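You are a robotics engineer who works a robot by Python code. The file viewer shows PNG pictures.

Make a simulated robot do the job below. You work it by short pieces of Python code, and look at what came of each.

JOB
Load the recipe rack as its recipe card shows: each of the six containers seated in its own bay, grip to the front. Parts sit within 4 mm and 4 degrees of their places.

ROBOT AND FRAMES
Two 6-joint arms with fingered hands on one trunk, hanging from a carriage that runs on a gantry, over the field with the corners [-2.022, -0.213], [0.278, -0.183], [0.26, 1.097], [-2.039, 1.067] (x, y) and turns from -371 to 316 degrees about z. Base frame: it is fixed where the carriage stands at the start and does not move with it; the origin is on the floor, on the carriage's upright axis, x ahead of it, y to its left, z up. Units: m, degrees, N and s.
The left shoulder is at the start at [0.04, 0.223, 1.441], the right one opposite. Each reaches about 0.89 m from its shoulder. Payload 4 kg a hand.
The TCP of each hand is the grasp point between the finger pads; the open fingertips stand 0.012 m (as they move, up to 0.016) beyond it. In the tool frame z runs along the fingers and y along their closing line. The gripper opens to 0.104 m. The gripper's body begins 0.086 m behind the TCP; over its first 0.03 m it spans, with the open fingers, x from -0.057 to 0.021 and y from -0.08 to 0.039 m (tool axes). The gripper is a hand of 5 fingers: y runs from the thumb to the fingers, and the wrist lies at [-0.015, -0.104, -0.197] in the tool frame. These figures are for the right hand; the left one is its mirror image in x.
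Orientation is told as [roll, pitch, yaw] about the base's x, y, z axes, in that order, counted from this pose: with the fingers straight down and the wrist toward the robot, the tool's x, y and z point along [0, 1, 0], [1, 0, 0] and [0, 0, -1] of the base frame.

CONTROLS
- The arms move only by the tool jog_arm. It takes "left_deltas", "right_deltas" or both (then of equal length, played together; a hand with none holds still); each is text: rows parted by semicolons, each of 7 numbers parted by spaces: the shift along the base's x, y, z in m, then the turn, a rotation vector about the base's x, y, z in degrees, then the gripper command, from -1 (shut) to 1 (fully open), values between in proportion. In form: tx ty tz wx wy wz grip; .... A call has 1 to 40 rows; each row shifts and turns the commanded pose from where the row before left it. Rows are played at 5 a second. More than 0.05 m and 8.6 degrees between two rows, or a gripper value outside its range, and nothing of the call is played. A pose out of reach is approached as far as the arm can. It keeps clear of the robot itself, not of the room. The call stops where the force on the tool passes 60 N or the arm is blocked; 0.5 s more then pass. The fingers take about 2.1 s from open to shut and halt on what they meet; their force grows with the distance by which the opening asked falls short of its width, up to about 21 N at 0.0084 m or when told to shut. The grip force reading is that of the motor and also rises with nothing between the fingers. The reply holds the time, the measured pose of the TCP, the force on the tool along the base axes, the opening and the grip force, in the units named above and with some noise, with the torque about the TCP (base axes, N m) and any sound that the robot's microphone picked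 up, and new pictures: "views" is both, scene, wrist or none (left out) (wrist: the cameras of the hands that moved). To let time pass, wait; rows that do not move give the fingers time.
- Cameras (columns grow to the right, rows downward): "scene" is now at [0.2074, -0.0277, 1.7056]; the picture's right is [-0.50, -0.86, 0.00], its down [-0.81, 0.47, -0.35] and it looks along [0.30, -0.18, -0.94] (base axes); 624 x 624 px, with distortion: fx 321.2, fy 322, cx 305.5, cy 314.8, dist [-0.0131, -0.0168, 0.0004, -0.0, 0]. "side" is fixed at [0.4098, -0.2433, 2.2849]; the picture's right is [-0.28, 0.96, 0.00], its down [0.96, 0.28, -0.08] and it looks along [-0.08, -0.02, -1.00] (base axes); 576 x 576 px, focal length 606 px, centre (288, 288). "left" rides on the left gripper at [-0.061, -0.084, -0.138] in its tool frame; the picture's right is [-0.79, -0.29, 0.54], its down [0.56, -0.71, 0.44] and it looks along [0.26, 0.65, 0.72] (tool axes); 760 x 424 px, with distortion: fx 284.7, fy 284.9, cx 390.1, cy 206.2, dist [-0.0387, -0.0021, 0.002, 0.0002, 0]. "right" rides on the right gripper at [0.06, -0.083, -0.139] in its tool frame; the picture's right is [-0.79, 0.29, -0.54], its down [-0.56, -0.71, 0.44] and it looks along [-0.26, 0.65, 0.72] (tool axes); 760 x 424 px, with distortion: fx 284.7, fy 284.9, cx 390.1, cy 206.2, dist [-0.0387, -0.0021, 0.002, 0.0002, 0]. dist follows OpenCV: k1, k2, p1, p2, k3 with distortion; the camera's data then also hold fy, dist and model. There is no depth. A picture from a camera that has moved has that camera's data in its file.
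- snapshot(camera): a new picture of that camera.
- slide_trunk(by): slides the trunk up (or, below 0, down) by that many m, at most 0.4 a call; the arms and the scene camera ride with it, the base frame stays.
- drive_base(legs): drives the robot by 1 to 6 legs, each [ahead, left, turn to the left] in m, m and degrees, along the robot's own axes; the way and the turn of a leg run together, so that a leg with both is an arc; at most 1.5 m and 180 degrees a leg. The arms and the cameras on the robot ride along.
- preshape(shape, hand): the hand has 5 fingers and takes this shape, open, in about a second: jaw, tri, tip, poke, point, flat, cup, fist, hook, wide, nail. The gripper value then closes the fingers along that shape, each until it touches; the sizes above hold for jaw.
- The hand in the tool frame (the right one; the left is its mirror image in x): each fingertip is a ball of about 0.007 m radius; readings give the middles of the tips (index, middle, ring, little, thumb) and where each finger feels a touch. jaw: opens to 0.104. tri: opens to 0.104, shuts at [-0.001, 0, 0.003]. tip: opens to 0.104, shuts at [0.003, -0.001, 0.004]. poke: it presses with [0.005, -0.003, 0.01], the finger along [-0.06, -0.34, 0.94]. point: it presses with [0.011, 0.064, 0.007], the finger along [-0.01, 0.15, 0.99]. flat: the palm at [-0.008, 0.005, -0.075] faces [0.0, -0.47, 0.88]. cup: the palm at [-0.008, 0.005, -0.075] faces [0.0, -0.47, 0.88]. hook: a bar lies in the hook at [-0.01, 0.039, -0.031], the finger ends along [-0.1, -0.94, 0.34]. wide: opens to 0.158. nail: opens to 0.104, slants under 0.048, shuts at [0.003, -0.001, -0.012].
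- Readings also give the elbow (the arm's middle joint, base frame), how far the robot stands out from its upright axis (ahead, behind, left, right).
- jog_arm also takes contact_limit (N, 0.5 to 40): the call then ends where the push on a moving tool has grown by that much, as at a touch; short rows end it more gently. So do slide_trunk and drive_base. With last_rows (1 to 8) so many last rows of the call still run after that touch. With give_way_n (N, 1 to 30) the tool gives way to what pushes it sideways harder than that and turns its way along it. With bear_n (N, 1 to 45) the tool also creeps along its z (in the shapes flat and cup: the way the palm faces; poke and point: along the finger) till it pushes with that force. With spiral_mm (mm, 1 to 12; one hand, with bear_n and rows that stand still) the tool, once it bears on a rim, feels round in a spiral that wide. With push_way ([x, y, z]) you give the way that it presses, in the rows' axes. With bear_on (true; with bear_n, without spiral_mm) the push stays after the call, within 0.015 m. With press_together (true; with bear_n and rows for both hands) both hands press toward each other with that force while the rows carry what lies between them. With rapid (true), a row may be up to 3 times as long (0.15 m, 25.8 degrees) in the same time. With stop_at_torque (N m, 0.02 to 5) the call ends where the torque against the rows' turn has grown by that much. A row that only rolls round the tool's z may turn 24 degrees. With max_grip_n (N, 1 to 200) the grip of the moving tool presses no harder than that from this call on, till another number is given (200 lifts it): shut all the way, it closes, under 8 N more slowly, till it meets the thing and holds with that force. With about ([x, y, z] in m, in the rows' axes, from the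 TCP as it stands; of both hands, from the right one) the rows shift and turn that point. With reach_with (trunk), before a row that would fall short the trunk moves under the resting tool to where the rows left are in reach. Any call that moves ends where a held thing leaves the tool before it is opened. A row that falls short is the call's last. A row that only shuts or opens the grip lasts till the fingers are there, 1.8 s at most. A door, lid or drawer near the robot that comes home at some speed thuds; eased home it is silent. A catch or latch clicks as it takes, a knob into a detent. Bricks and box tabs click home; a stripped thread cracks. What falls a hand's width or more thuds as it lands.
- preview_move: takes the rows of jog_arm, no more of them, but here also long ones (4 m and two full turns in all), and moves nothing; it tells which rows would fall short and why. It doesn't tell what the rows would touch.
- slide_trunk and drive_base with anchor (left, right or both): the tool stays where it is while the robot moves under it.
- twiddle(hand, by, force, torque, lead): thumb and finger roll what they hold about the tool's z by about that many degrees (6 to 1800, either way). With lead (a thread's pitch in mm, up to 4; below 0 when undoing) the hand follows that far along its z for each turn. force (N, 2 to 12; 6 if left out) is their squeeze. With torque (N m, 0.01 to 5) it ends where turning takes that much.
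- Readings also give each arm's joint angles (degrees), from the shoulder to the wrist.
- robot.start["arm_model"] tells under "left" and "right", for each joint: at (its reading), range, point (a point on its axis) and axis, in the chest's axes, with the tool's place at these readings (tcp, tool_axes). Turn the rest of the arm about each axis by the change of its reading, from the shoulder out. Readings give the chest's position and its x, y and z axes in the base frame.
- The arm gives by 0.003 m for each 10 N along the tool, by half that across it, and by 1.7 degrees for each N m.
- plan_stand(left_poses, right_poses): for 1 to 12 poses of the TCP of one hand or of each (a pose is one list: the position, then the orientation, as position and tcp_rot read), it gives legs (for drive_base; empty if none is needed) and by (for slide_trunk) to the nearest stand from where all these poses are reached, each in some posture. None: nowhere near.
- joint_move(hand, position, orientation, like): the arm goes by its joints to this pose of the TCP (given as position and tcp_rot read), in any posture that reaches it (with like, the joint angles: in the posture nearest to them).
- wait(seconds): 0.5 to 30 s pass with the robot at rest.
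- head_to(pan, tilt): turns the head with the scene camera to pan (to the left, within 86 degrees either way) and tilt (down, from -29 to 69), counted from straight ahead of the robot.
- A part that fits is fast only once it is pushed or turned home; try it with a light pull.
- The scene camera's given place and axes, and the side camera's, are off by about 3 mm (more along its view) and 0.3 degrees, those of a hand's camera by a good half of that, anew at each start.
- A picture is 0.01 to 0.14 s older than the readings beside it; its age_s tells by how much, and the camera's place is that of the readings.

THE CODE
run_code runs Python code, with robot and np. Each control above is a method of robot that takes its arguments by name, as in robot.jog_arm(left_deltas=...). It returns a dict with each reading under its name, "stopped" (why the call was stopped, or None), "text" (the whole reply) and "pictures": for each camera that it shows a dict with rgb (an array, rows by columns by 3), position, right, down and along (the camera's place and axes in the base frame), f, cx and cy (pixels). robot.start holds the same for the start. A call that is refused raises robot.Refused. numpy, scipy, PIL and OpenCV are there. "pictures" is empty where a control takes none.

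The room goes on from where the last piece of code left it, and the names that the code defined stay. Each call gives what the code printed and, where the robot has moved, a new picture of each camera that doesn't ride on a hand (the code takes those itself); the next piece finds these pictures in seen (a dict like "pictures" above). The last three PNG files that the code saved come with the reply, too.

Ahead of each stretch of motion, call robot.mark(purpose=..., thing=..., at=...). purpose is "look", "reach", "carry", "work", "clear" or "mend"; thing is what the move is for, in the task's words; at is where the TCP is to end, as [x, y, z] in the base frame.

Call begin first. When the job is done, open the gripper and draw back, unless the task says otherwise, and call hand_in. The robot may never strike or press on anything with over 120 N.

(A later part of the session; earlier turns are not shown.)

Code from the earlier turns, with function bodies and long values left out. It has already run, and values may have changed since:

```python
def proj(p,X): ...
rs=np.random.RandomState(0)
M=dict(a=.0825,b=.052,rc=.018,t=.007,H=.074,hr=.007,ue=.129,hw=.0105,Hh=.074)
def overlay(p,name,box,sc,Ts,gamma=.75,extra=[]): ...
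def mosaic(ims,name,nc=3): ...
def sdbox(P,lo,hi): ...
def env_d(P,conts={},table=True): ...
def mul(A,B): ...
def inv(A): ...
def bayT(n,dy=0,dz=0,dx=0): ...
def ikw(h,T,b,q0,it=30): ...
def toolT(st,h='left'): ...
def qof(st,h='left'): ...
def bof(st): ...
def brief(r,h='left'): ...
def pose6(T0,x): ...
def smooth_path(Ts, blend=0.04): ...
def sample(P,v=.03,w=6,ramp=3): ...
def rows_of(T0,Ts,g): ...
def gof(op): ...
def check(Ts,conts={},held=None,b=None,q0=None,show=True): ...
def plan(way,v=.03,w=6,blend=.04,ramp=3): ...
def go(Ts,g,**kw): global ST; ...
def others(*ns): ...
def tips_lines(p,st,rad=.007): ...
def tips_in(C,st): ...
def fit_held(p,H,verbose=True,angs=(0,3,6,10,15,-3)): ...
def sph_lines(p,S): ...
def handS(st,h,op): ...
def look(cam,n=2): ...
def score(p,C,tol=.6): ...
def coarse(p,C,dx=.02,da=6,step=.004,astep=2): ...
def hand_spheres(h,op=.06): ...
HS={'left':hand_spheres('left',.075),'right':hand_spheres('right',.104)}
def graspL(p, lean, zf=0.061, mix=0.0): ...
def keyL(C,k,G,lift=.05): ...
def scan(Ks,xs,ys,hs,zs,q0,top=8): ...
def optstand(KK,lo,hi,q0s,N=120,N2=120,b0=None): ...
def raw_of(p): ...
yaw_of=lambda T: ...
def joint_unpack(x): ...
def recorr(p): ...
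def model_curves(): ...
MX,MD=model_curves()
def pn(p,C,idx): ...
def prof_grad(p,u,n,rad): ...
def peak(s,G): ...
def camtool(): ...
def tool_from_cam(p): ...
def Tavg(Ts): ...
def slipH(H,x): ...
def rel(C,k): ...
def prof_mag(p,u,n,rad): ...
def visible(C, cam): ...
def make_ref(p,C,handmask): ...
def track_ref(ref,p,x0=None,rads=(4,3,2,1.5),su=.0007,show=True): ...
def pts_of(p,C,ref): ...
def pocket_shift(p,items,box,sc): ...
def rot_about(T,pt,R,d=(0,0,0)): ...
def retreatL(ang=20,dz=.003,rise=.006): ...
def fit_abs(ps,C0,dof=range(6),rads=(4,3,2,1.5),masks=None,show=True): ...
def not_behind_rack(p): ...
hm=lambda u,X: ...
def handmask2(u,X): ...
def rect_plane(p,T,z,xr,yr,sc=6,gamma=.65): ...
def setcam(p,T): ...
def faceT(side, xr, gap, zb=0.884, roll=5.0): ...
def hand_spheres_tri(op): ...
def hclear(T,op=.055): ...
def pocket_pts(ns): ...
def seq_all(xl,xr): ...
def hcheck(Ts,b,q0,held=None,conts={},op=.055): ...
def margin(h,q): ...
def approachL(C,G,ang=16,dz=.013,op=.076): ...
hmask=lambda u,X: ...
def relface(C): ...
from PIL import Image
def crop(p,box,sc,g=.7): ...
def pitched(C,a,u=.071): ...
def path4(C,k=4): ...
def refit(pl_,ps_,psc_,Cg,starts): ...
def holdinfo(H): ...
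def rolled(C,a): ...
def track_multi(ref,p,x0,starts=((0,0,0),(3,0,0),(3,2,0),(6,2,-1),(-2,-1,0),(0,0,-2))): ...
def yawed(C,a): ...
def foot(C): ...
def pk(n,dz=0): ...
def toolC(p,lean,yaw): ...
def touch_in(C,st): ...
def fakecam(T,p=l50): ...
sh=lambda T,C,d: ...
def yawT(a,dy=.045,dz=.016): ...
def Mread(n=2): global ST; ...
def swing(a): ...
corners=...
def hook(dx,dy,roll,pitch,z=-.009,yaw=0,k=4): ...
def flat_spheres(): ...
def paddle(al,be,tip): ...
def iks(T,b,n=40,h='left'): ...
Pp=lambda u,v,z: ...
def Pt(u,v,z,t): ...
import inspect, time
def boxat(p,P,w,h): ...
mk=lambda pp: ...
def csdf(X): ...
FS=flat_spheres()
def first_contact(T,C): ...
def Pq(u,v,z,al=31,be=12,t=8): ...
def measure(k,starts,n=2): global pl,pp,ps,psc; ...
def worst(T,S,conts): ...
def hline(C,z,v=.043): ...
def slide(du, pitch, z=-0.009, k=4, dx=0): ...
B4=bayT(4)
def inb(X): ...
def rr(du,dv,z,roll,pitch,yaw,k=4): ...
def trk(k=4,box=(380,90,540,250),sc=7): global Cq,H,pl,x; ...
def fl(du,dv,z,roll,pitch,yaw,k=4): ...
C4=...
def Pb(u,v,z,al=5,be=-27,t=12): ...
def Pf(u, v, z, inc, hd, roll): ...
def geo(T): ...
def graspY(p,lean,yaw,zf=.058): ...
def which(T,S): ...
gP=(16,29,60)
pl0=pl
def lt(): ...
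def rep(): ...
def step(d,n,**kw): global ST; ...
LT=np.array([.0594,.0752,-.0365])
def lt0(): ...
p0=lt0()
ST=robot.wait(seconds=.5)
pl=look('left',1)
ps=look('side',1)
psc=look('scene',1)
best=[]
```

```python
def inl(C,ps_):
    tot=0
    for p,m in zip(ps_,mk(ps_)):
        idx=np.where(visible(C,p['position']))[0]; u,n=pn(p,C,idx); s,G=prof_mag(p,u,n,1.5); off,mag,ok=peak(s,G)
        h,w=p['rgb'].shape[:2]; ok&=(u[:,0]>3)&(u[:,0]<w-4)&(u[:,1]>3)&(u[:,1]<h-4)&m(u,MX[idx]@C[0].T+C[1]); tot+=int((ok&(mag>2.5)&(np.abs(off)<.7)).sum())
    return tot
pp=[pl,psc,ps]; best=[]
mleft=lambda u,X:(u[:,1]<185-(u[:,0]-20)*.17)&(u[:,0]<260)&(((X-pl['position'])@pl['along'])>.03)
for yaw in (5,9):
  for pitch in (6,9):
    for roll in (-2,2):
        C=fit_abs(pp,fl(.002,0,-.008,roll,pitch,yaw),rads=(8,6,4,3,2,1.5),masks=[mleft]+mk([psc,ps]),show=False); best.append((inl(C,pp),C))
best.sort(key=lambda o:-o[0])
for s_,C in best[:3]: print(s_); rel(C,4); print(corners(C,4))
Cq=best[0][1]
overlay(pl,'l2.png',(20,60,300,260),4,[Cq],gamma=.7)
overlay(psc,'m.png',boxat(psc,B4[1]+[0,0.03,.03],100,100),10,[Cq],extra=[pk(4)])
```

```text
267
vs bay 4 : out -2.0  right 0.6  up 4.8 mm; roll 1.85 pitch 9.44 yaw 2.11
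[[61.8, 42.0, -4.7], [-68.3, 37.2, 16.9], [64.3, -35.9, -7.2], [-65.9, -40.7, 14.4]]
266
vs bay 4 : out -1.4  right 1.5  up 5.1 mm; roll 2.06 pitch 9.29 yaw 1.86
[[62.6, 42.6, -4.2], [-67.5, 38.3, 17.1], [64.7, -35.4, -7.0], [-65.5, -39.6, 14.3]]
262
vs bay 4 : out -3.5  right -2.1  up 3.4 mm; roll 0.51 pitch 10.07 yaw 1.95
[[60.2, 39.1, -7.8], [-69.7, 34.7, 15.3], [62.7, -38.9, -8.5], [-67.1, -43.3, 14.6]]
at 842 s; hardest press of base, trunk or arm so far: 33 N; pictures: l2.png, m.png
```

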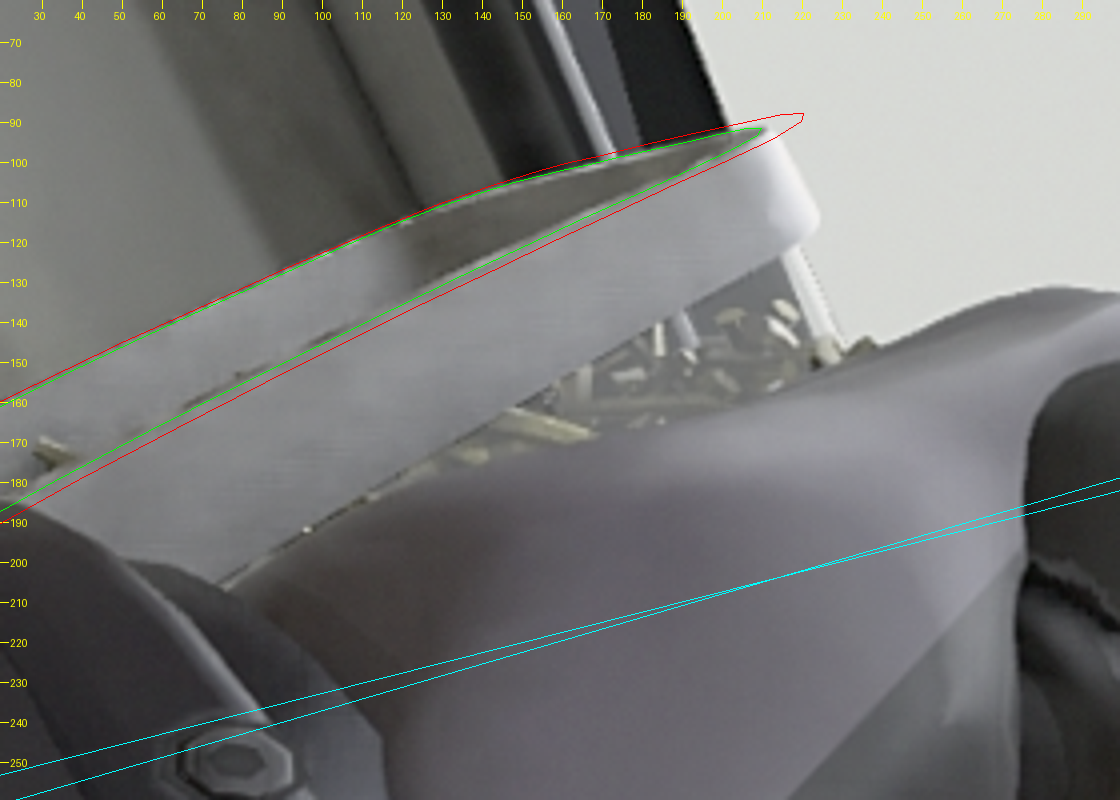

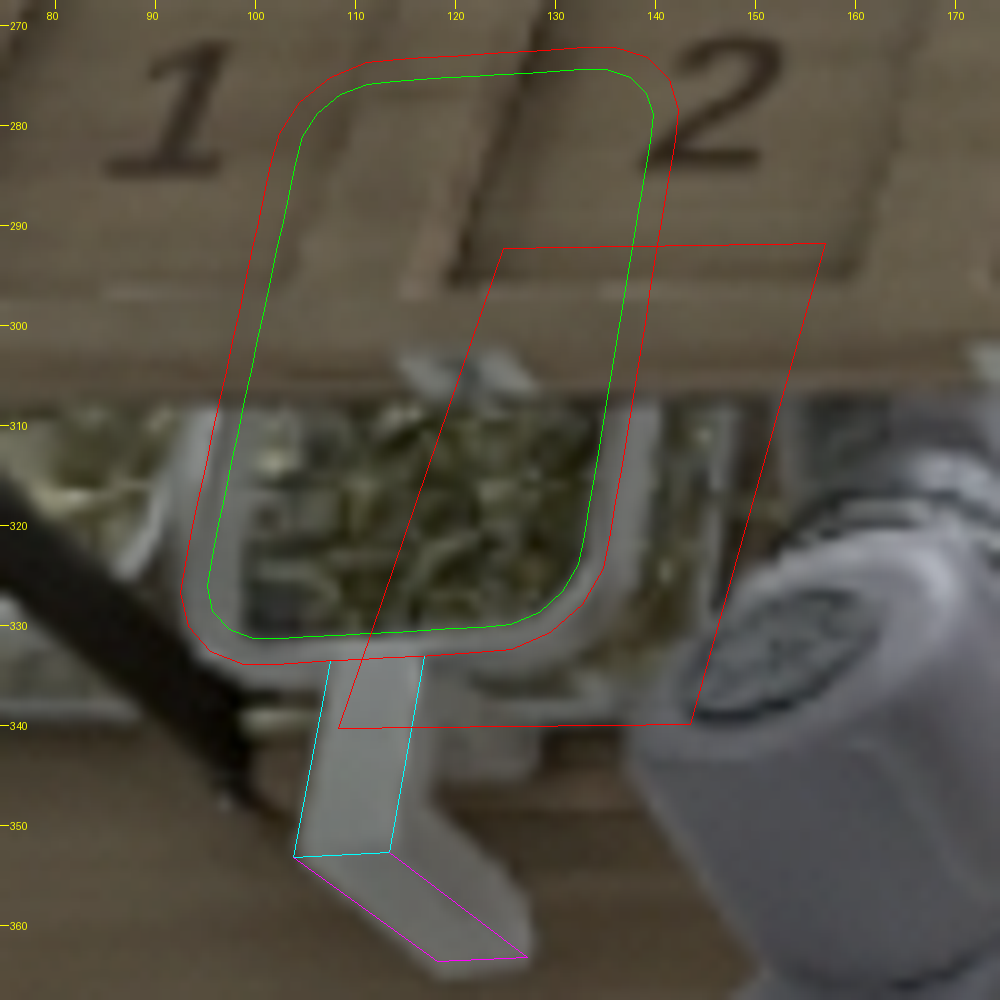

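```python
robot.mark(purpose='mend',thing='bean sprouts container (let its rear down)',at=Pf(-.074,.075,.009,*gP)[1].tolist())
step([0,.036,.001],12)
pl=look('left',1); ps=look('side',1); psc=look('scene',1); pp=[pl,psc,ps]; best=[]
mleft=lambda u,X:(u[:,1]<185-(u[:,0]-20)*.17)&(u[:,0]<260)&(((X-pl['position'])@pl['along'])>.03)
for yaw in (0,3):
  for pitch in (0,3,8):
    for roll in (0,4):
        C=fit_abs(pp,fl(.002,0,-.008,roll,pitch,yaw),rads=(8,6,4,3,2,1.5),masks=[mleft]+mk([psc,ps]),show=False); best.append((inl(C,pp),C))
best.sort(key=lambda o:-o[0])
for s_,C in best[:3]: print(s_); rel(C,4); print(corners(C,4))
Cq=best[0][1]
overlay(pl,'l2.png',(20,60,300,260),4,[Cq],gamma=.7)
overlay(psc,'m.png',boxat(psc,B4[1]+[0,0.03,.03],100,100),10,[Cq],extra=[pk(4)])
```

```text
845.8 None tip [-74.2  77.8   5.7] F(u,v,z) [0.7 0.3 2.2] touch [None, None, None, [-77.1, 76.9, 2.4], None] [-0.0011 -0.0025  0.0028]
263
vs bay 4 : out -8.9  right 0.4  up -3.4 mm; roll 0.16 pitch 4.42 yaw 0.73
[[56.4, 40.2, -8.4], [-75.2, 38.5, 1.8], [57.4, -37.8, -8.6], [-74.2, -39.5, 1.6]]
213
vs bay 4 : out -7.6  right -4.3  up -5.1 mm; roll -1.91 pitch 3.24 yaw 2.36
[[56.5, 37.4, -10.1], [-75.1, 31.9, -2.6], [59.9, -40.5, -7.5], [-71.8, -46.0, -0.0]]
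178
vs bay 4 : out -7.2  right -2.3  up -10.3 mm; roll 8.35 pitch 2.64 yaw 3.82
[[56.3, 40.6, -7.7], [-75.3, 31.8, -1.6], [60.9, -36.5, -19.0], [-70.6, -45.3, -12.9]]
at 846 s; hardest press of base, trunk or arm so far: 33 N; pictures: scene, side, l2.png, m.png
```

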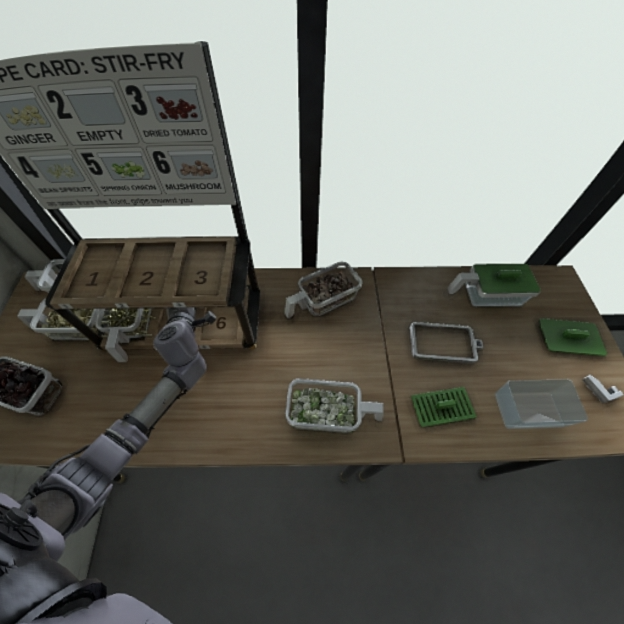

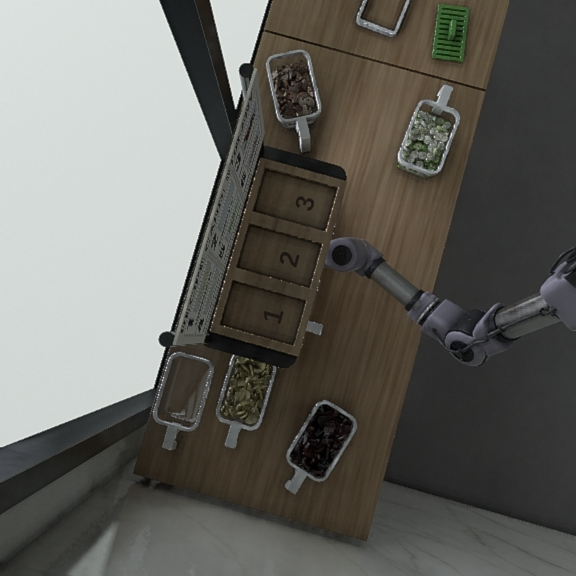

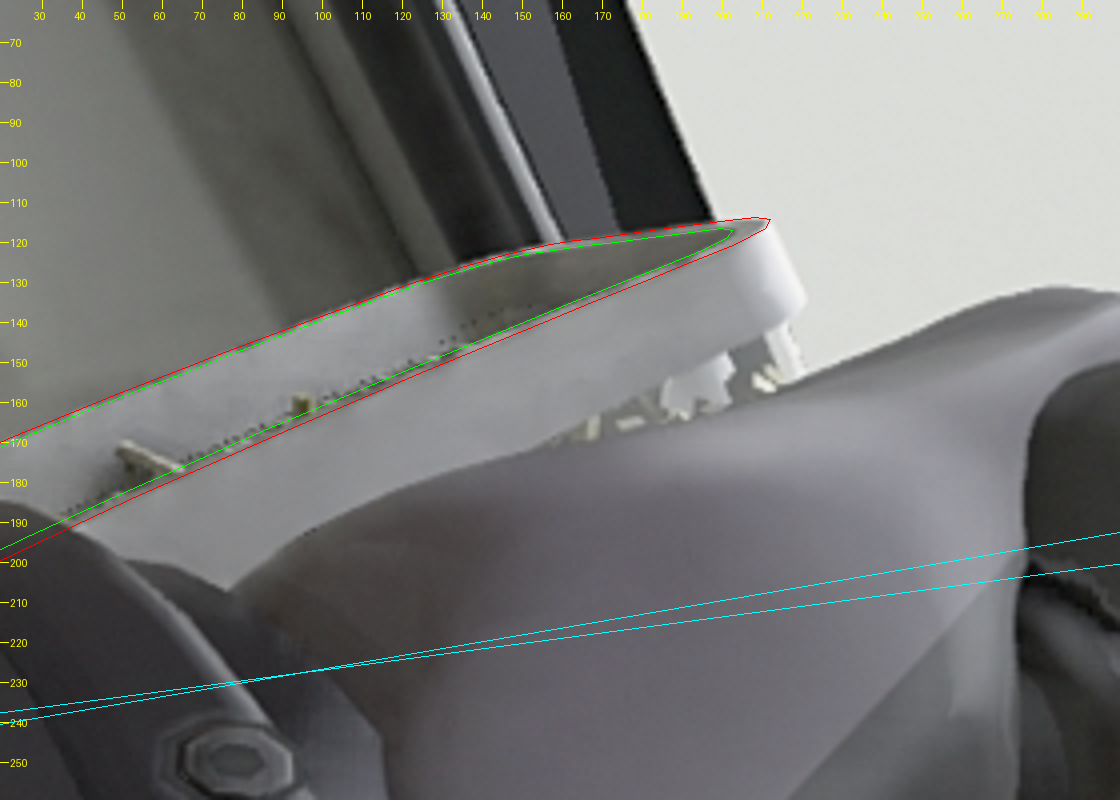

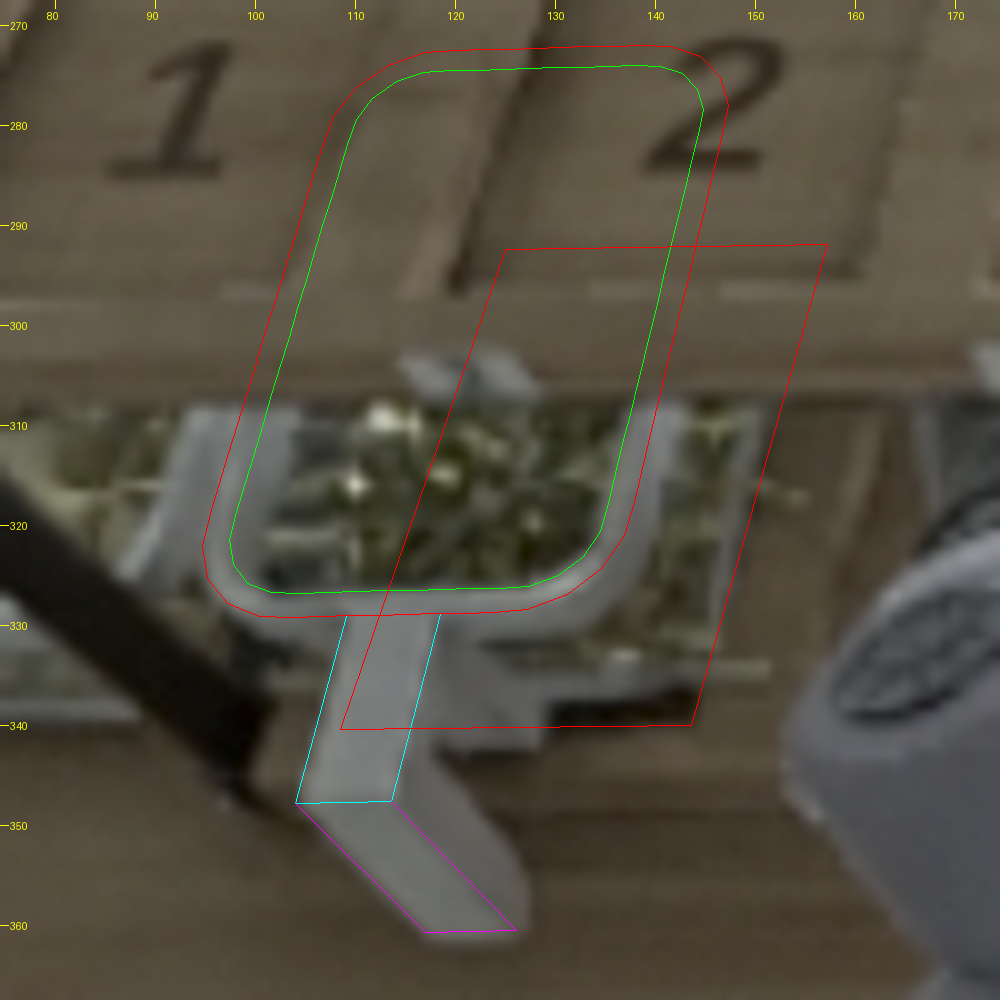

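```python
from matplotlib.path import Path as MPath
```

```text
Traceback (most recent call last):
  File "code196", line 1, in <module>
    from matplotlib.path import Path as MPath
ModuleNotFoundError: No module named 'matplotlib'
at 846 s; hardest press of base, trunk or arm so far: 33 N; pictures: none, as the robot has not moved
```

```python
import cv2
poly=np.array([(0,185),(50,197),(77,207),(110,185),(200,160),(280,131),(340,133),(365,115),(383,110),(392,125),(375,175),(355,192),(310,250),(272,275),(250,320),(200,380),(160,405),(155,424),(0,424)],np.float32)
T0=toolT(ST); camrel=mul(inv(T0),(np.c_[pl['right'],pl['down'],pl['along']],np.array(pl['position'])))
def vcam(T):
    c_=mul(T,camrel); p=dict(pl); p['right'],p['down'],p['along']=c_[0].T; p['position']=c_[1]; return p
C4=Cq; cs=dict(others('sprouts'),me=C4); tgt=np.array([[-.08,.036,.005],[-.086,.062,.003],[-.06,.045,.01]])@B4[0].T+B4[1]
b=bof(ST); q0=qof(ST); out=[]; t0=time.time(); HS['left']=FS
for i in range(60000):
    g=(rs.uniform(-5,30),rs.uniform(10,75),rs.uniform(40,125)); P=rs.uniform([-.08,-.08,.015],[.12,.12,.12])
    T=Pf(*P,*g); p=vcam(T); u=proj(p,tgt)
    if (u[:,0]<20).any() or (u[:,0]>740).any() or (u[:,1]<20).any() or (u[:,1]>404).any(): continue
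    if max(cv2.pointPolygonTest(poly,(float(a),float(b_)),True) for a,b_ in u)>-12: continue
    dist=np.linalg.norm(p['position']-tgt[0])
    if dist>.33: continue
    W=FS[:,:3]@T[0].T+T[1]; d=env_d(W,cs)
    if min((v-FS[:,3]).min() for v in d.values())<.004: continue
    if not not_behind_rack(p)(u,tgt).all(): continue
    q,e=ikw('left',T,b,q0)
    if e<1e-3 and margin('left',q)>15: out.append((dist,P,g,q,u[0],inb(p['position'])))
    if time.time()-t0>60: break
out.sort(key=lambda o:o[0]); print(i,len(out))
for o in out[:15]: print(round(o[0],3),(o[1]*1000).round(),np.round(o[2]),o[3].round(),o[4].round(),o[5].round())
```

```text
20230 665
0.209 [-71. -63. 117.] [-3. 23. 80.] [-29.  57.  81. -58. -34. 141.] [468. 285.] [ 92.  91. 110.]
0.21 [ 13. -44.  93.] [-1. 61. 81.] [ -7.  30.  85. -47. -72. 105.] [481. 229.] [ 48. 178.  92.]
0.211 [-34. -77.  94.] [ 2. 42. 62.] [-21.  46.  85. -47. -49. 139.] [458. 309.] [ 71. 119. 127.]
0.218 [-29. -77. 107.] [ 3. 36. 88.] [-29.  53.  93. -32. -52. 110.] [493. 221.] [ 94. 110. 113.]
0.219 [  3. -49. 119.] [-4. 52. 87.] [-14.  36.  90. -45. -68. 100.] [497. 239.] [ 70. 164.  99.]
0.219 [  6. -76.  87.] [ 3. 54. 60.] [-18.  40.  88. -45. -62. 135.] [481. 298.] [ 71. 135. 128.]
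0.221 [-71. -41. 119.] [-2. 13. 95.] [-36.  64.  83. -59. -31. 132.] [456. 240.] [117.  79.  95.]
0.224 [-66. -57. 115.] [ 0. 18. 85.] [-37.  65.  84. -56. -33. 143.] [461. 258.] [111.  81. 113.]
0.224 [  2. -56.  86.] [ 1. 55. 54.] [-13.  36.  84. -53. -61. 140.] [445. 312.] [ 65. 156. 127.]
0.225 [ 36. -64. 111.] [-0. 60. 78.] [-15.  36.  93. -42. -74. 110.] [528. 245.] [ 74. 157. 116.]
0.225 [-25. -35.  92.] [ 5. 43. 86.] [-15.  39.  92. -34. -59.  97.] [438. 227.] [ 76. 165. 104.]
0.225 [-50. -66. 102.] [-0. 28. 66.] [-30.  56.  83. -58. -38. 154.] [445. 295.] [101.  99. 123.]
0.226 [ 29. -31.  93.] [ 1. 66. 71.] [ -5.  28.  85. -50. -76. 114.] [477. 257.] [ 43. 192. 112.]
0.228 [ 77. -49. 102.] [ 2. 71. 88.] [-10.  29.  93. -41. -89.  98.] [557. 168.] [ 71. 175. 103.]
0.231 [ 45. -30. 106.] [-2. 67. 78.] [ -6.  27.  87. -50. -80. 106.] [504. 237.] [ 54. 195. 106.]
at 846 s; hardest press of base, trunk or arm so far: 33 N; pictures: none, as the robot has not moved
```

```python
TIPS=np.array([[-0.0153,0.0965,-0.0249],[0.0097,0.1061,-0.0198],[0.0359,0.0978,-0.0233],[0.0593,0.0752,-0.0365],[-0.0405,0.0556,-0.047]])
def Pi(u,v,z,*g):
    T=Pf(0,0,0,*g); return T[0],B4[0]@[u,v,z]+B4[1]-T[0]@TIPS[0]
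for g in ((5,43,86),(8,35,88),(10,40,90),(12,40,95),(8,50,90),(14,45,100)):
    T=Pi(-.072,.022,.095,*g); p=vcam(T); u=proj(p,tgt); W=FS[:,:3]@T[0].T+T[1]; d=env_d(W,cs)
    q,e=ikw('left',T,b,q0)
    print(g,inb(TIPS@T[0].T+T[1]).round().tolist(),u.round().tolist(),[round(cv2.pointPolygonTest(poly,(float(a),float(b_)),True)) for a,b_ in u],{k:round(float((v-FS[:,3]).min()),3) for k,v in d.items() if (v-FS[:,3]).min()<.03},q.round(),round(e,4),inb(p['position']).round())
```

```text
(5, 43, 86) [[-72.0, 22.0, 95.0], [-68.0, -5.0, 94.0], [-47.0, -23.0, 91.0], [-13.0, -29.0, 90.0], [-45.0, 68.0, 94.0]] [[435.0, 217.0], [466.0, 207.0], [432.0, 226.0]] [-74, -97, -77] {'rack': 0.022, 'me': 0.012} [-17.  38.  94. -35. -60.  97.] 0.0 [ 87. 171. 103.]
(8, 35, 88) [[-72.0, 22.0, 95.0], [-72.0, -5.0, 94.0], [-54.0, -26.0, 92.0], [-20.0, -37.0, 93.0], [-39.0, 63.0, 97.0]] [[436.0, 212.0], [466.0, 199.0], [437.0, 219.0]] [-71, -94, -76] {'rack': 0.013, 'me': 0.009} [-26.  48.  98. -27. -55.  99.] 0.0 [106. 147. 114.]
(10, 40, 90) [[-72.0, 22.0, 95.0], [-70.0, -5.0, 94.0], [-50.0, -24.0, 94.0], [-16.0, -33.0, 96.0], [-43.0, 66.0, 98.0]] [[438.0, 208.0], [467.0, 196.0], [438.0, 218.0]] [-71, -94, -76] {'rack': 0.005, 'me': 0.012} [-21.  44. 100. -23. -62.  92.] 0.0 [ 94. 161. 122.]
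(12, 40, 95) [[-72.0, 22.0, 95.0], [-70.0, -5.0, 96.0], [-50.0, -24.0, 97.0], [-17.0, -33.0, 102.0], [-42.0, 66.0, 98.0]] [[442.0, 200.0], [471.0, 186.0], [444.0, 210.0]] [-72, -94, -77] {'rack': -0.006, 'me': 0.013} [-21.  47. 103. -18. -66.  86.] 0.0 [ 94. 160. 130.]
(8, 50, 90) [[-72.0, 22.0, 95.0], [-65.0, -4.0, 95.0], [-42.0, -20.0, 94.0], [-7.0, -22.0, 95.0], [-51.0, 70.0, 96.0]] [[439.0, 211.0], [469.0, 202.0], [435.0, 223.0]] [-74, -98, -76] {'rack': 0.001, 'me': 0.013} [-11.  34.  95. -31. -71.  88.] 0.0 [ 68. 188. 114.]
(14, 45, 100) [[-72.0, 22.0, 95.0], [-69.0, -5.0, 97.0], [-48.0, -23.0, 101.0], [-14.0, -29.0, 109.0], [-46.0, 68.0, 99.0]] [[446.0, 192.0], [474.0, 178.0], [447.0, 204.0]] [-73, -95, -78] {'rack': -0.019, 'me': 0.013} [-15.  43. 103. -15. -75.  77.] 0.0 [ 81. 172. 137.]
at 846 s; hardest press of base, trunk or arm so far: 33 N; pictures: none, as the robot has not moved
```

```python
gQ=(7,40,88); TL=Pi(-.072,.022,.096,*gQ)
W1=Pf(-.065,.085,.03,*gP); W2=Pi(-.085,.115,.10,10,35,78)
Ts=plan([W1,W2,TL],v=.018,w=5,blend=.02,ramp=2); r_=check(Ts,cs)
print([worst(T,FS,cs) for T in Ts])
if r_ and min(worst(T,FS,cs).get(k,1) for T in Ts[2:] for k in('rack','me'))>.004:
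    robot.mark(purpose='mend',thing='bean sprouts container (draw it forward and press its rear down)',at=TL[1].tolist())
    r=go(Ts,1)
    pl=look('left',2); Image.fromarray(pl['rgb']).resize((1520,848),Image.LANCZOS).save('l.png')
    u=proj(pl,tgt)[0]; bx=(int(u[0]-70),int(u[1]-60),int(u[0]+70),int(u[1]+60)); overlay(pl,'l2.png',bx,9,[C4],gamma=.6,extra=[pk(4),pk(5),foot(C4)]); crop(pl,bx,9,.6).save('m.png')
```

```text
rows 13 margin 29 maxstep 4.6 end [-20.  42.  97. -30. -60.  95.] {'rack': 0.005, 'table': 0.041, 'me': 0.003}
[{'rack': 0.006, 'me': 0.018}, {'rack': 0.015, 'me': 0.023}, {'rack': 0.012, 'me': 0.021}, {'rack': 0.012, 'me': 0.014}, {'rack': 0.013, 'me': 0.007}, {'rack': 0.01, 'me': 0.003}, {'rack': 0.01, 'me': 0.007}, {'rack': 0.011, 'me': 0.009}, {'rack': 0.012, 'me': 0.011}, {'rack': 0.013, 'me': 0.012}, {'rack': 0.014, 'me': 0.013}, {'rack': 0.014, 'me': 0.013}, {'rack': 0.015, 'me': 0.013}]
at 846 s; hardest press of base, trunk or arm so far: 33 N; pictures: none, as the robot has not moved
```

```python
W2=Pi(-.085,.128,.104,10,35,80)
Ts=plan([W1,W2,TL],v=.018,w=5,blend=.015,ramp=2); r_=check(Ts,cs)
print([worst(T,FS,cs) for T in Ts])
if r_ and min(worst(T,FS,cs).get(k,1) for T in Ts[1:] for k in('rack','me'))>.004:
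    robot.mark(purpose='mend',thing='bean sprouts container (draw it forward and press its rear down)',at=TL[1].tolist())
    r=go(Ts,1)
    pl=look('left',2); Image.fromarray(pl['rgb']).resize((1520,848),Image.LANCZOS).save('l.png')
    u=proj(pl,tgt)[0]; bx=(int(u[0]-70),int(u[1]-60),int(u[0]+70),int(u[1]+60)); overlay(pl,'l2.png',bx,9,[C4],gamma=.6,extra=[pk(4),pk(5),foot(C4)]); crop(pl,bx,9,.6).save('m.png')
```

```text
rows 14 margin 29 maxstep 5.1 end [-20.  42.  97. -30. -60.  95.] {'rack': 0.005, 'table': 0.04, 'me': 0.013}
[{'rack': 0.006, 'me': 0.018}, {'rack': 0.015, 'me': 0.023}, {'rack': 0.011, 'me': 0.024}, {'rack': 0.011, 'me': 0.02}, {'rack': 0.011, 'me': 0.016}, {'rack': 0.006, 'me': 0.016}, {'rack': 0.005, 'me': 0.014}, {'rack': 0.007, 'me': 0.013}, {'rack': 0.008, 'me': 0.013}, {'rack': 0.01, 'me': 0.014}, {'rack': 0.011, 'me': 0.014}, {'rack': 0.013, 'me': 0.014}, {'rack': 0.014, 'me': 0.013}, {'rack': 0.015, 'me': 0.013}]
t 849.1 stopped: None | pos [0.3371, -0.3044, 0.9339] rot [-2.7, -28.1, -59.9] F [0.2, 0.6, -0.6] M [-0.01, 0.0, -0.01] open 0.0 0.1 q [-20.4, 42.2, 0.0, 97.8, -29.0, -59.8, 95.6] base [0.007, 0.3525, -119.8] 1.3511
    left joints allow a turn about the tool's z of: [50.0, -110.0]
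   err mm [ 0.7 -0.  -0.6] deg [ 0.19  0.62 -0.07]
at 849 s; hardest press of base, trunk or arm so far: 33 N; pictures: scene, side, l.png, l2.png, m.png
```

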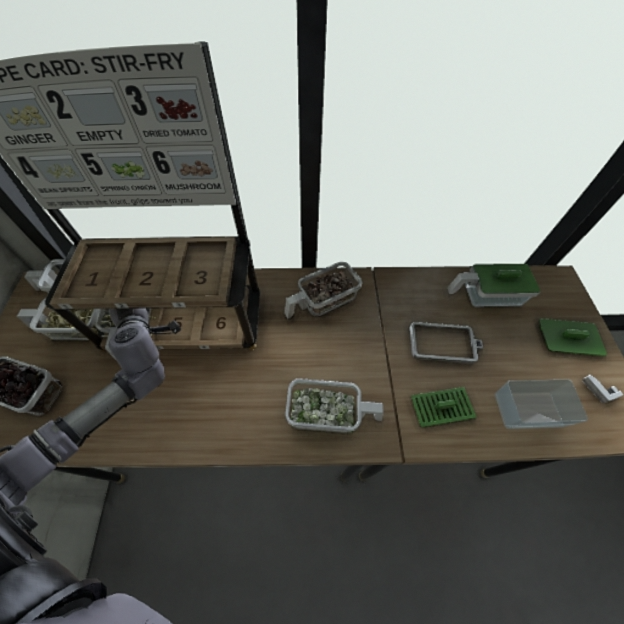

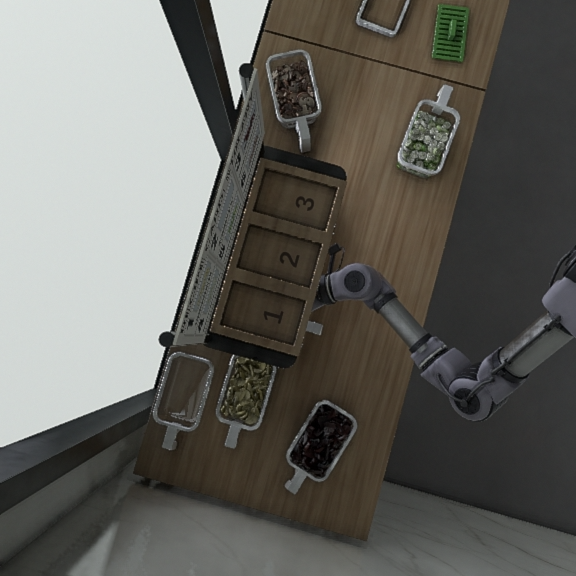

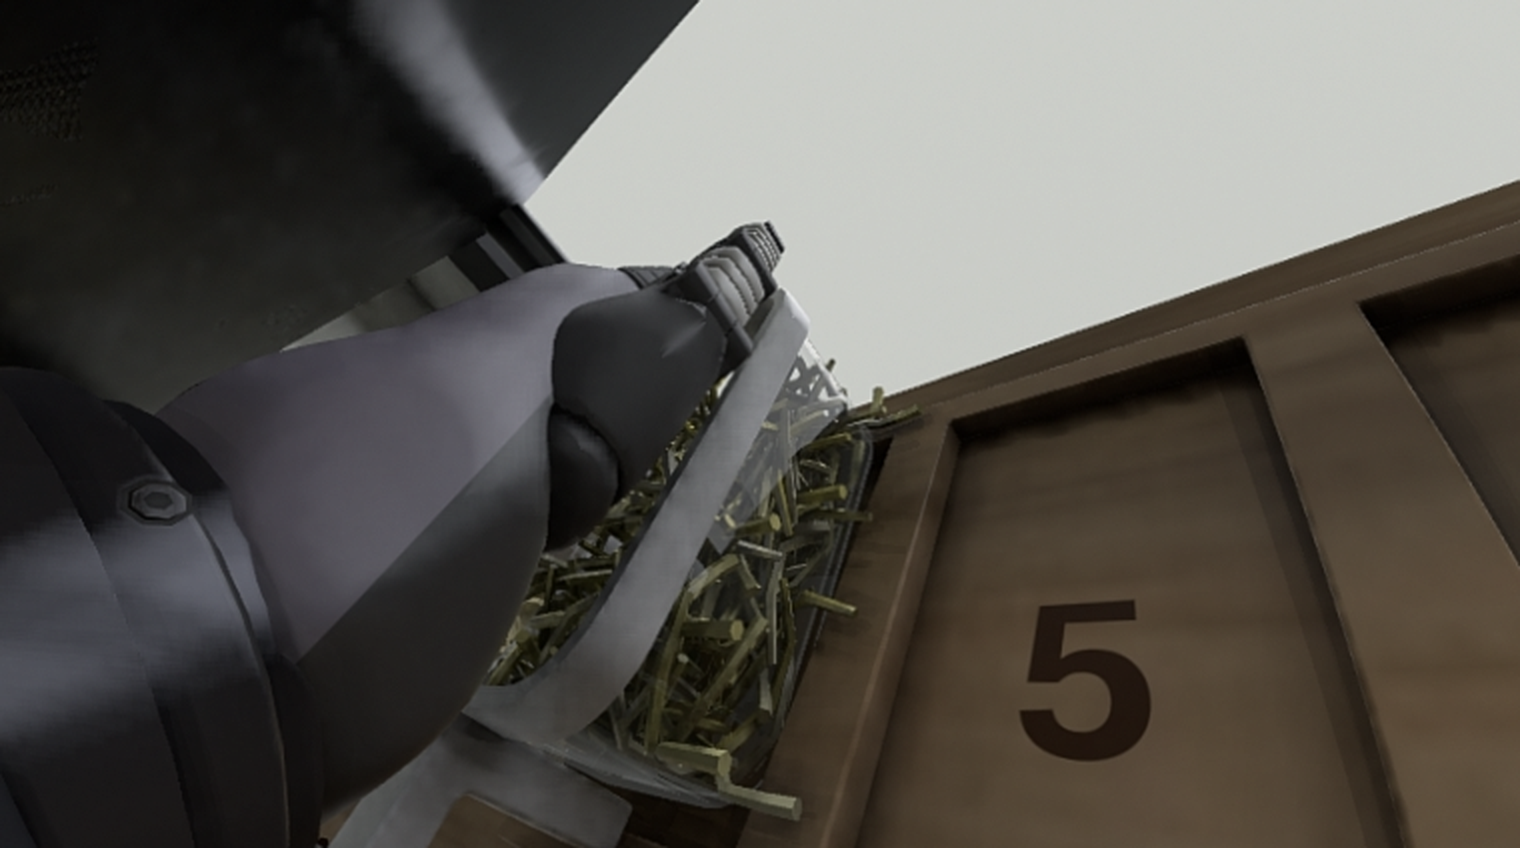

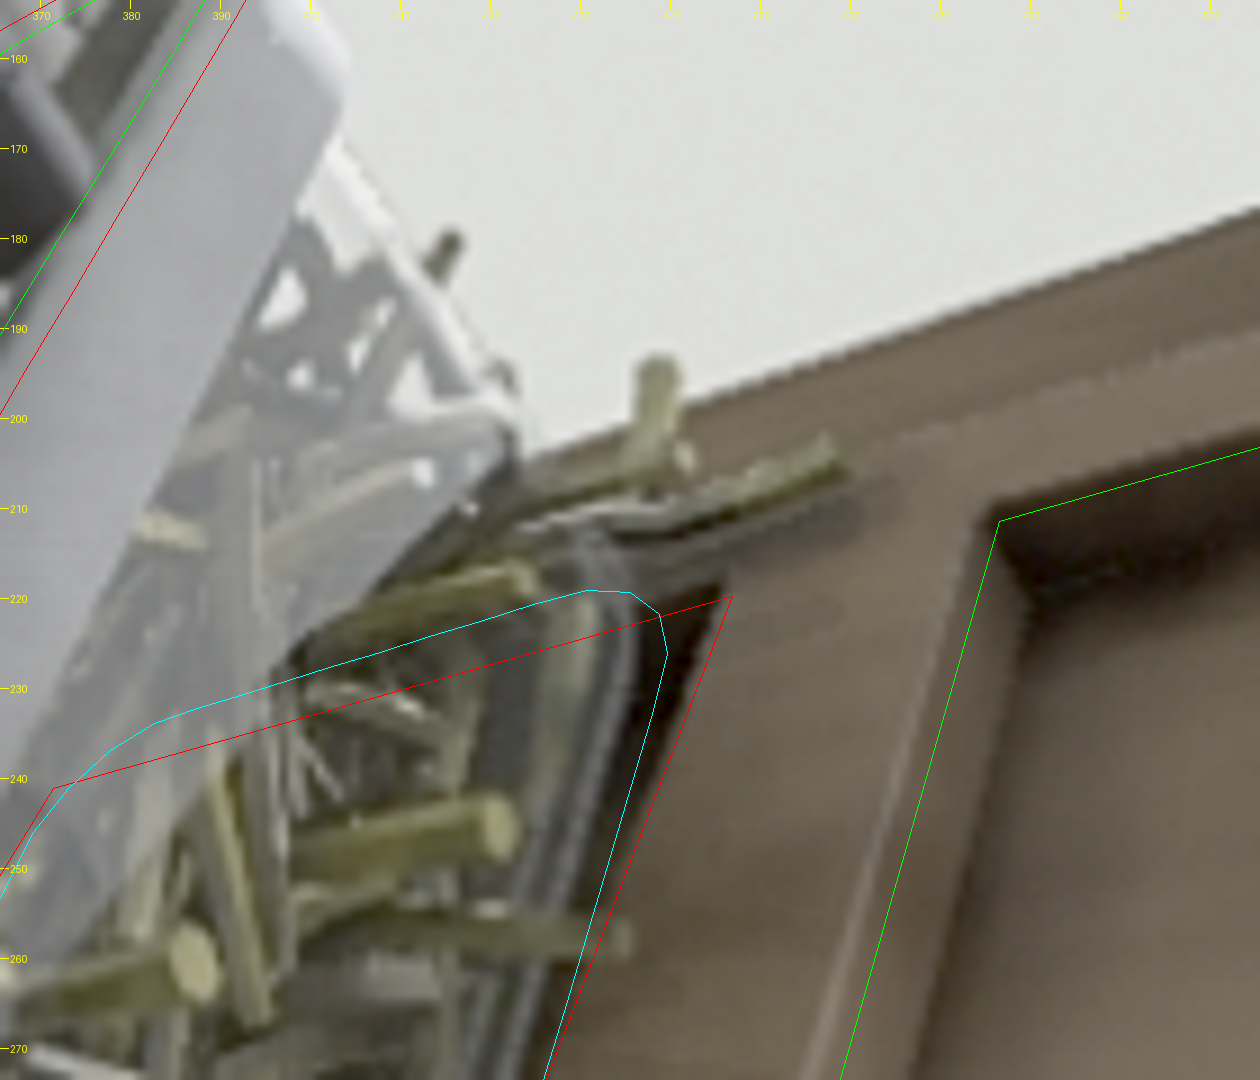

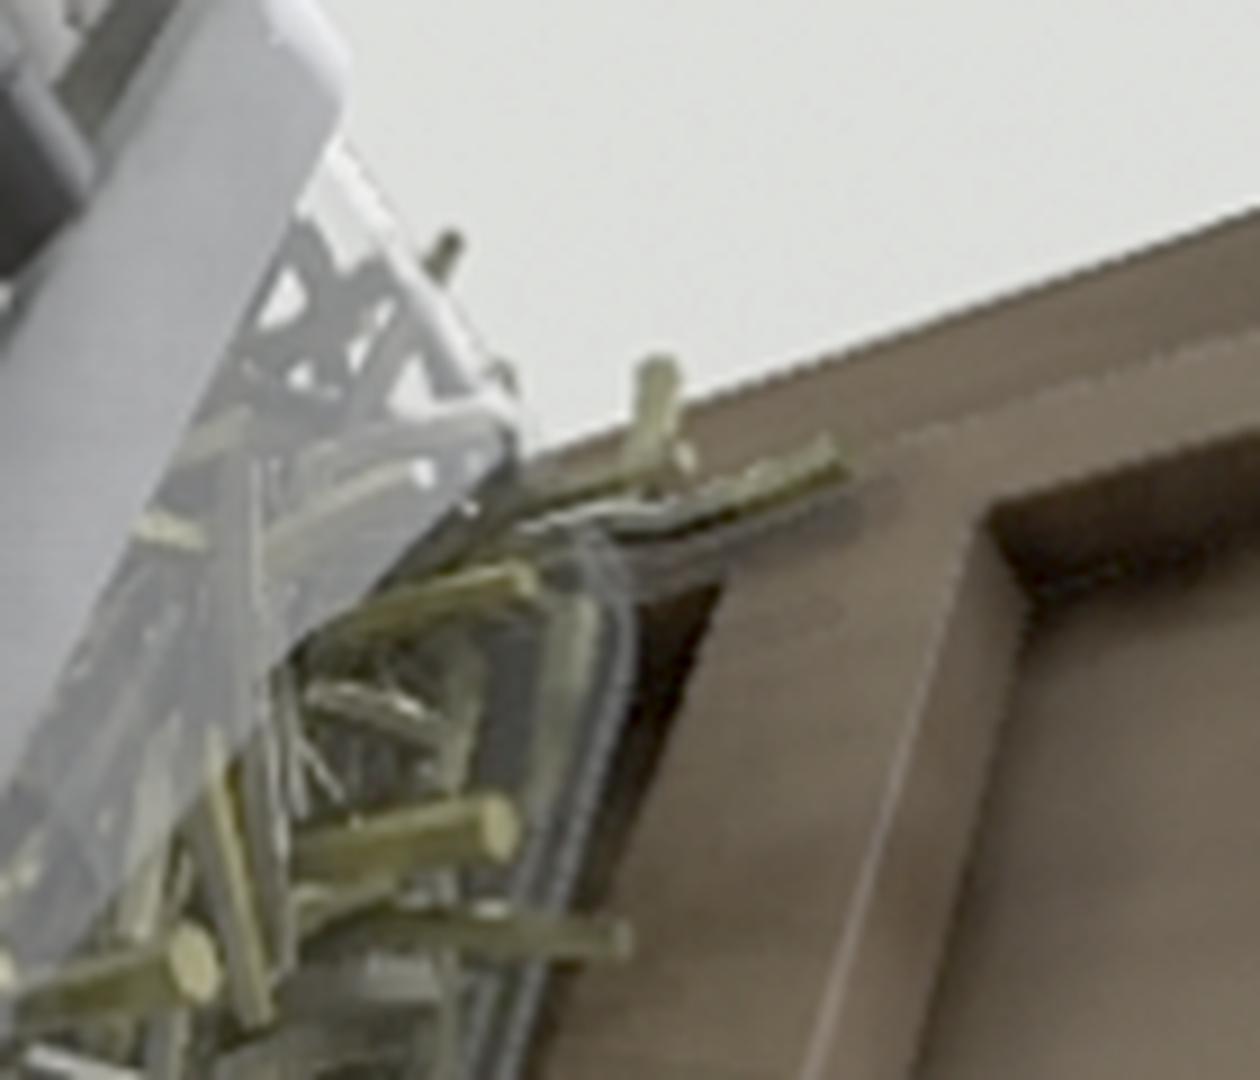

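```python
def rimd(X):
    q=np.abs(X[:,:2])-[M['a']-M['rc'],M['b']-M['rc']]; sd=np.linalg.norm(np.maximum(q,0),axis=1)+np.minimum(q.max(1),0)-M['rc']
    r_=np.abs(sd+M['t']/2)-M['t']/2; e=X[:,2]-M['H']
    d=np.hypot(np.maximum(r_,0),np.maximum(e,0))+np.minimum(np.maximum(r_,e),0)
    return np.minimum(d,sdbox(X,[.08,-.011,.005],[.132,.011,.073]))
def touchrep(T,C):
    W=FS[:,:3]@T[0].T+T[1]; d=rimd((W-C[1])@C[0])-FS[:,3]; e=env_d(W)['rack']-FS[:,3]
    return [round(d[k*15+8:k*15+15].min()*1000) for k in range(4)],'palm',round(min(d[k*15:k*15+8].min() for k in range(4))*1000),'thumb',round(d[60:66].min()*1000),'wrist',round(d[66:].min()*1000),'rack',round(e.min()*1000),int(e.argmin())
pp=[pl,look('scene',1),look('side',1)]; mleft=lambda u,X:np.array([cv2.pointPolygonTest(poly,(float(a),float(b_)),True)<-3 for a,b_ in u])
C4=fit_abs(pp,C4,rads=(6,4,3,2,1.5),masks=[mleft]+mk(pp[1:])); rel(C4,4); print(corners(C4,4))
Cs=bayT(4,.001,-.009)
for g in ((10,36,90),(13,36,92),(15,36,95),(13,30,92),(16,32,95)):
    print(g,touchrep(Pi(-.085,.016,.082,*g),C4),touchrep(Pi(-.079,.016,.0705,*g),Cs),inb(TIPS@Pi(-.079,.016,.0705,*g)[0].T+Pi(-.079,.016,.0705,*g)[1]).round().tolist())
```

```text
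abs fit inliers 204 of 285 pos [ 0.3814 -0.3108  0.9042] rpy [ 0.6   4.55 91.69]
vs bay 4 : out -8.7  right -0.1  up -2.8 mm; roll 0.60 pitch 4.55 yaw 0.90
[[56.5, 40.0, -7.6], [-75.1, 37.9, 2.9], [57.7, -38.0, -8.4], [-73.9, -40.1, 2.1]]
(10, 36, 90) ([-1, -2, 6, 4], 'palm', 11, 'thumb', 0, 'wrist', 45, 'rack', 10, 66) ([0, -1, 8, 1], 'palm', 6, 'thumb', -7, 'wrist', 38, 'rack', 22, 67) [[-79.0, 16.0, 70.0], [-79.0, -11.0, 70.0], [-60.0, -32.0, 69.0], [-27.0, -42.0, 71.0], [-47.0, 58.0, 73.0]]
(13, 36, 92) ([-1, -2, 6, 7], 'palm', 16, 'thumb', 6, 'wrist', 53, 'rack', -2, 66) ([0, -2, 8, 3], 'palm', 11, 'thumb', -1, 'wrist', 45, 'rack', 11, 66) [[-79.0, 16.0, 70.0], [-79.0, -11.0, 70.0], [-60.0, -32.0, 70.0], [-27.0, -43.0, 74.0], [-47.0, 58.0, 76.0]]
(15, 36, 95) ([-1, -2, 7, 11], 'palm', 20, 'thumb', 7, 'wrist', 61, 'rack', -11, 66) ([0, -1, 8, 7], 'palm', 15, 'thumb', 5, 'wrist', 52, 'rack', 1, 66) [[-79.0, 16.0, 70.0], [-79.0, -11.0, 70.0], [-61.0, -32.0, 72.0], [-28.0, -43.0, 78.0], [-46.0, 57.0, 76.0]]
(13, 30, 92) ([-1, -1, 2, 6], 'palm', 17, 'thumb', 5, 'wrist', 50, 'rack', 1, 66) ([0, -1, 4, 3], 'palm', 13, 'thumb', -3, 'wrist', 38, 'rack', 14, 66) [[-79.0, 16.0, 70.0], [-82.0, -11.0, 70.0], [-65.0, -33.0, 70.0], [-34.0, -48.0, 74.0], [-42.0, 54.0, 76.0]]
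(16, 32, 95) ([-1, -1, 4, 10], 'palm', 22, 'thumb', 7, 'wrist', 61, 'rack', -11, 66) ([0, -1, 6, 7], 'palm', 17, 'thumb', 5, 'wrist', 52, 'rack', 0, 66) [[-79.0, 16.0, 70.0], [-81.0, -11.0, 70.0], [-64.0, -33.0, 72.0], [-33.0, -47.0, 78.0], [-44.0, 55.0, 77.0]]
at 849 s; hardest press of base, trunk or arm so far: 33 N; pictures: none, as the robot has not moved
```

```python
gR=(11.5,36,92)
Ts=plan([Pi(-.083,.016,.088,*gR)],v=.006,w=2,ramp=1)+[Pi(-.083,.016,z,*gR) for z in np.arange(.0865,.076,-.0015)]
print([touchrep(T,C4)[-2:] for T in Ts]); r_=check(Ts)
Ts=plan([Pi(-.081,.018,.090,9,37,90),Pi(-.083,.016,.086,*gR)],v=.005,w=1.5,blend=.002,ramp=1)+[Pi(-.083,.016,z,*gR) for z in np.arange(.0845,.076,-.0015)]
print([touchrep(T,C4)[-2:] for T in Ts])
def it(): return inb(toolT(ST)[0]@TIPS[0]+toolT(ST)[1])
def cor(name='m.png',sc=7):
    global pl
    pl=look('left',1); u=proj(pl,np.array([[-.075,.045,0]])@B4[0].T+B4[1])[0]; bx=(int(u[0]-60),int(u[1]-55),int(u[0]+50),int(u[1]+45)); return crop(pl,bx,sc,.6)
if min(touchrep(T,C4)[-2] for T in Ts)>=1:
    r=go(Ts,1,contact_limit=4); print(it()); rep(); ims=[cor()]
    Cq=fit_abs([pl],C4,rads=(6,4,3,2,1.5),masks=[mleft]); rel(Cq,4); print(corners(Cq,4)); ims[0].save('m.png')
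```

```text
[(13, 0), (9, 66), (6, 66), (2, 66), (0, 66), (1, 66), (2, 66), (3, 66), (4, 66), (5, 66), (6, 66), (7, 66)]
rows 12 margin 36 maxstep 2.5 end [-22.  47.  97. -20. -56.  91.] {'rack': -0.0}
[(14, 0), (12, 66), (10, 66), (8, 66), (5, 66), (2, 66), (1, 66), (2, 66), (3, 66), (4, 66), (5, 66), (6, 66), (8, 66)]
t 852.6 stopped: stopped in row 13 (left hand): the force on the tool changed by as much as was asked; the commanded pose now lies on the row's line, as far along as the tool got | pos [0.3493, -0.3063, 0.9253] rot [1.4, -24.5, -66.2] F [-0.1, 1.7, 3.8] M [-0.37, -0.11, 0.02] open 0.0 0.1 q [-22.4, 46.8, 0.0, 97.3, -21.9, -56.1, 91.0] base [0.007, 0.3525, -119.8] 1.3511
    left_touch: [[-0.0157, 0.0945, -0.0195], [0.0095, 0.1051, -0.0137], -, -, -]
    left joints allow a turn about the tool's z of: [40.0, -120.0]
    stopped in row 13 (left hand): the force on the tool changed by as much as was asked; the commanded pose now lies on the row's line, as far along as the tool got
   err mm [0.4 0.5 2.2] deg [-0.92 -0.74  0.08]
[-81.4  16.2  80.6]
852.6 STOP tip [-30.2 -42.2  84.8] F(u,v,z) [1.7 0.1 3.8] touch [[-81.9, 16.3, 74.9], [-82.9, -11.6, 74.6], None, None, None] [-0.0006  0.0009 -0.0005]
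abs fit inliers 54 of 67 pos [ 0.373  -0.3126  0.9079] rpy [ 1.81  5.31 90.91]
vs bay 4 : out -10.3  right 8.3  up 0.9 mm; roll 1.81 pitch 5.31 yaw 0.12
[[55.4, 47.4, -4.0], [-76.0, 47.2, 8.2], [55.4, -30.5, -6.5], [-76.1, -30.8, 5.8]]
at 853 s; hardest press of base, trunk or arm so far: 33 N; pictures: scene, side, m.png
```

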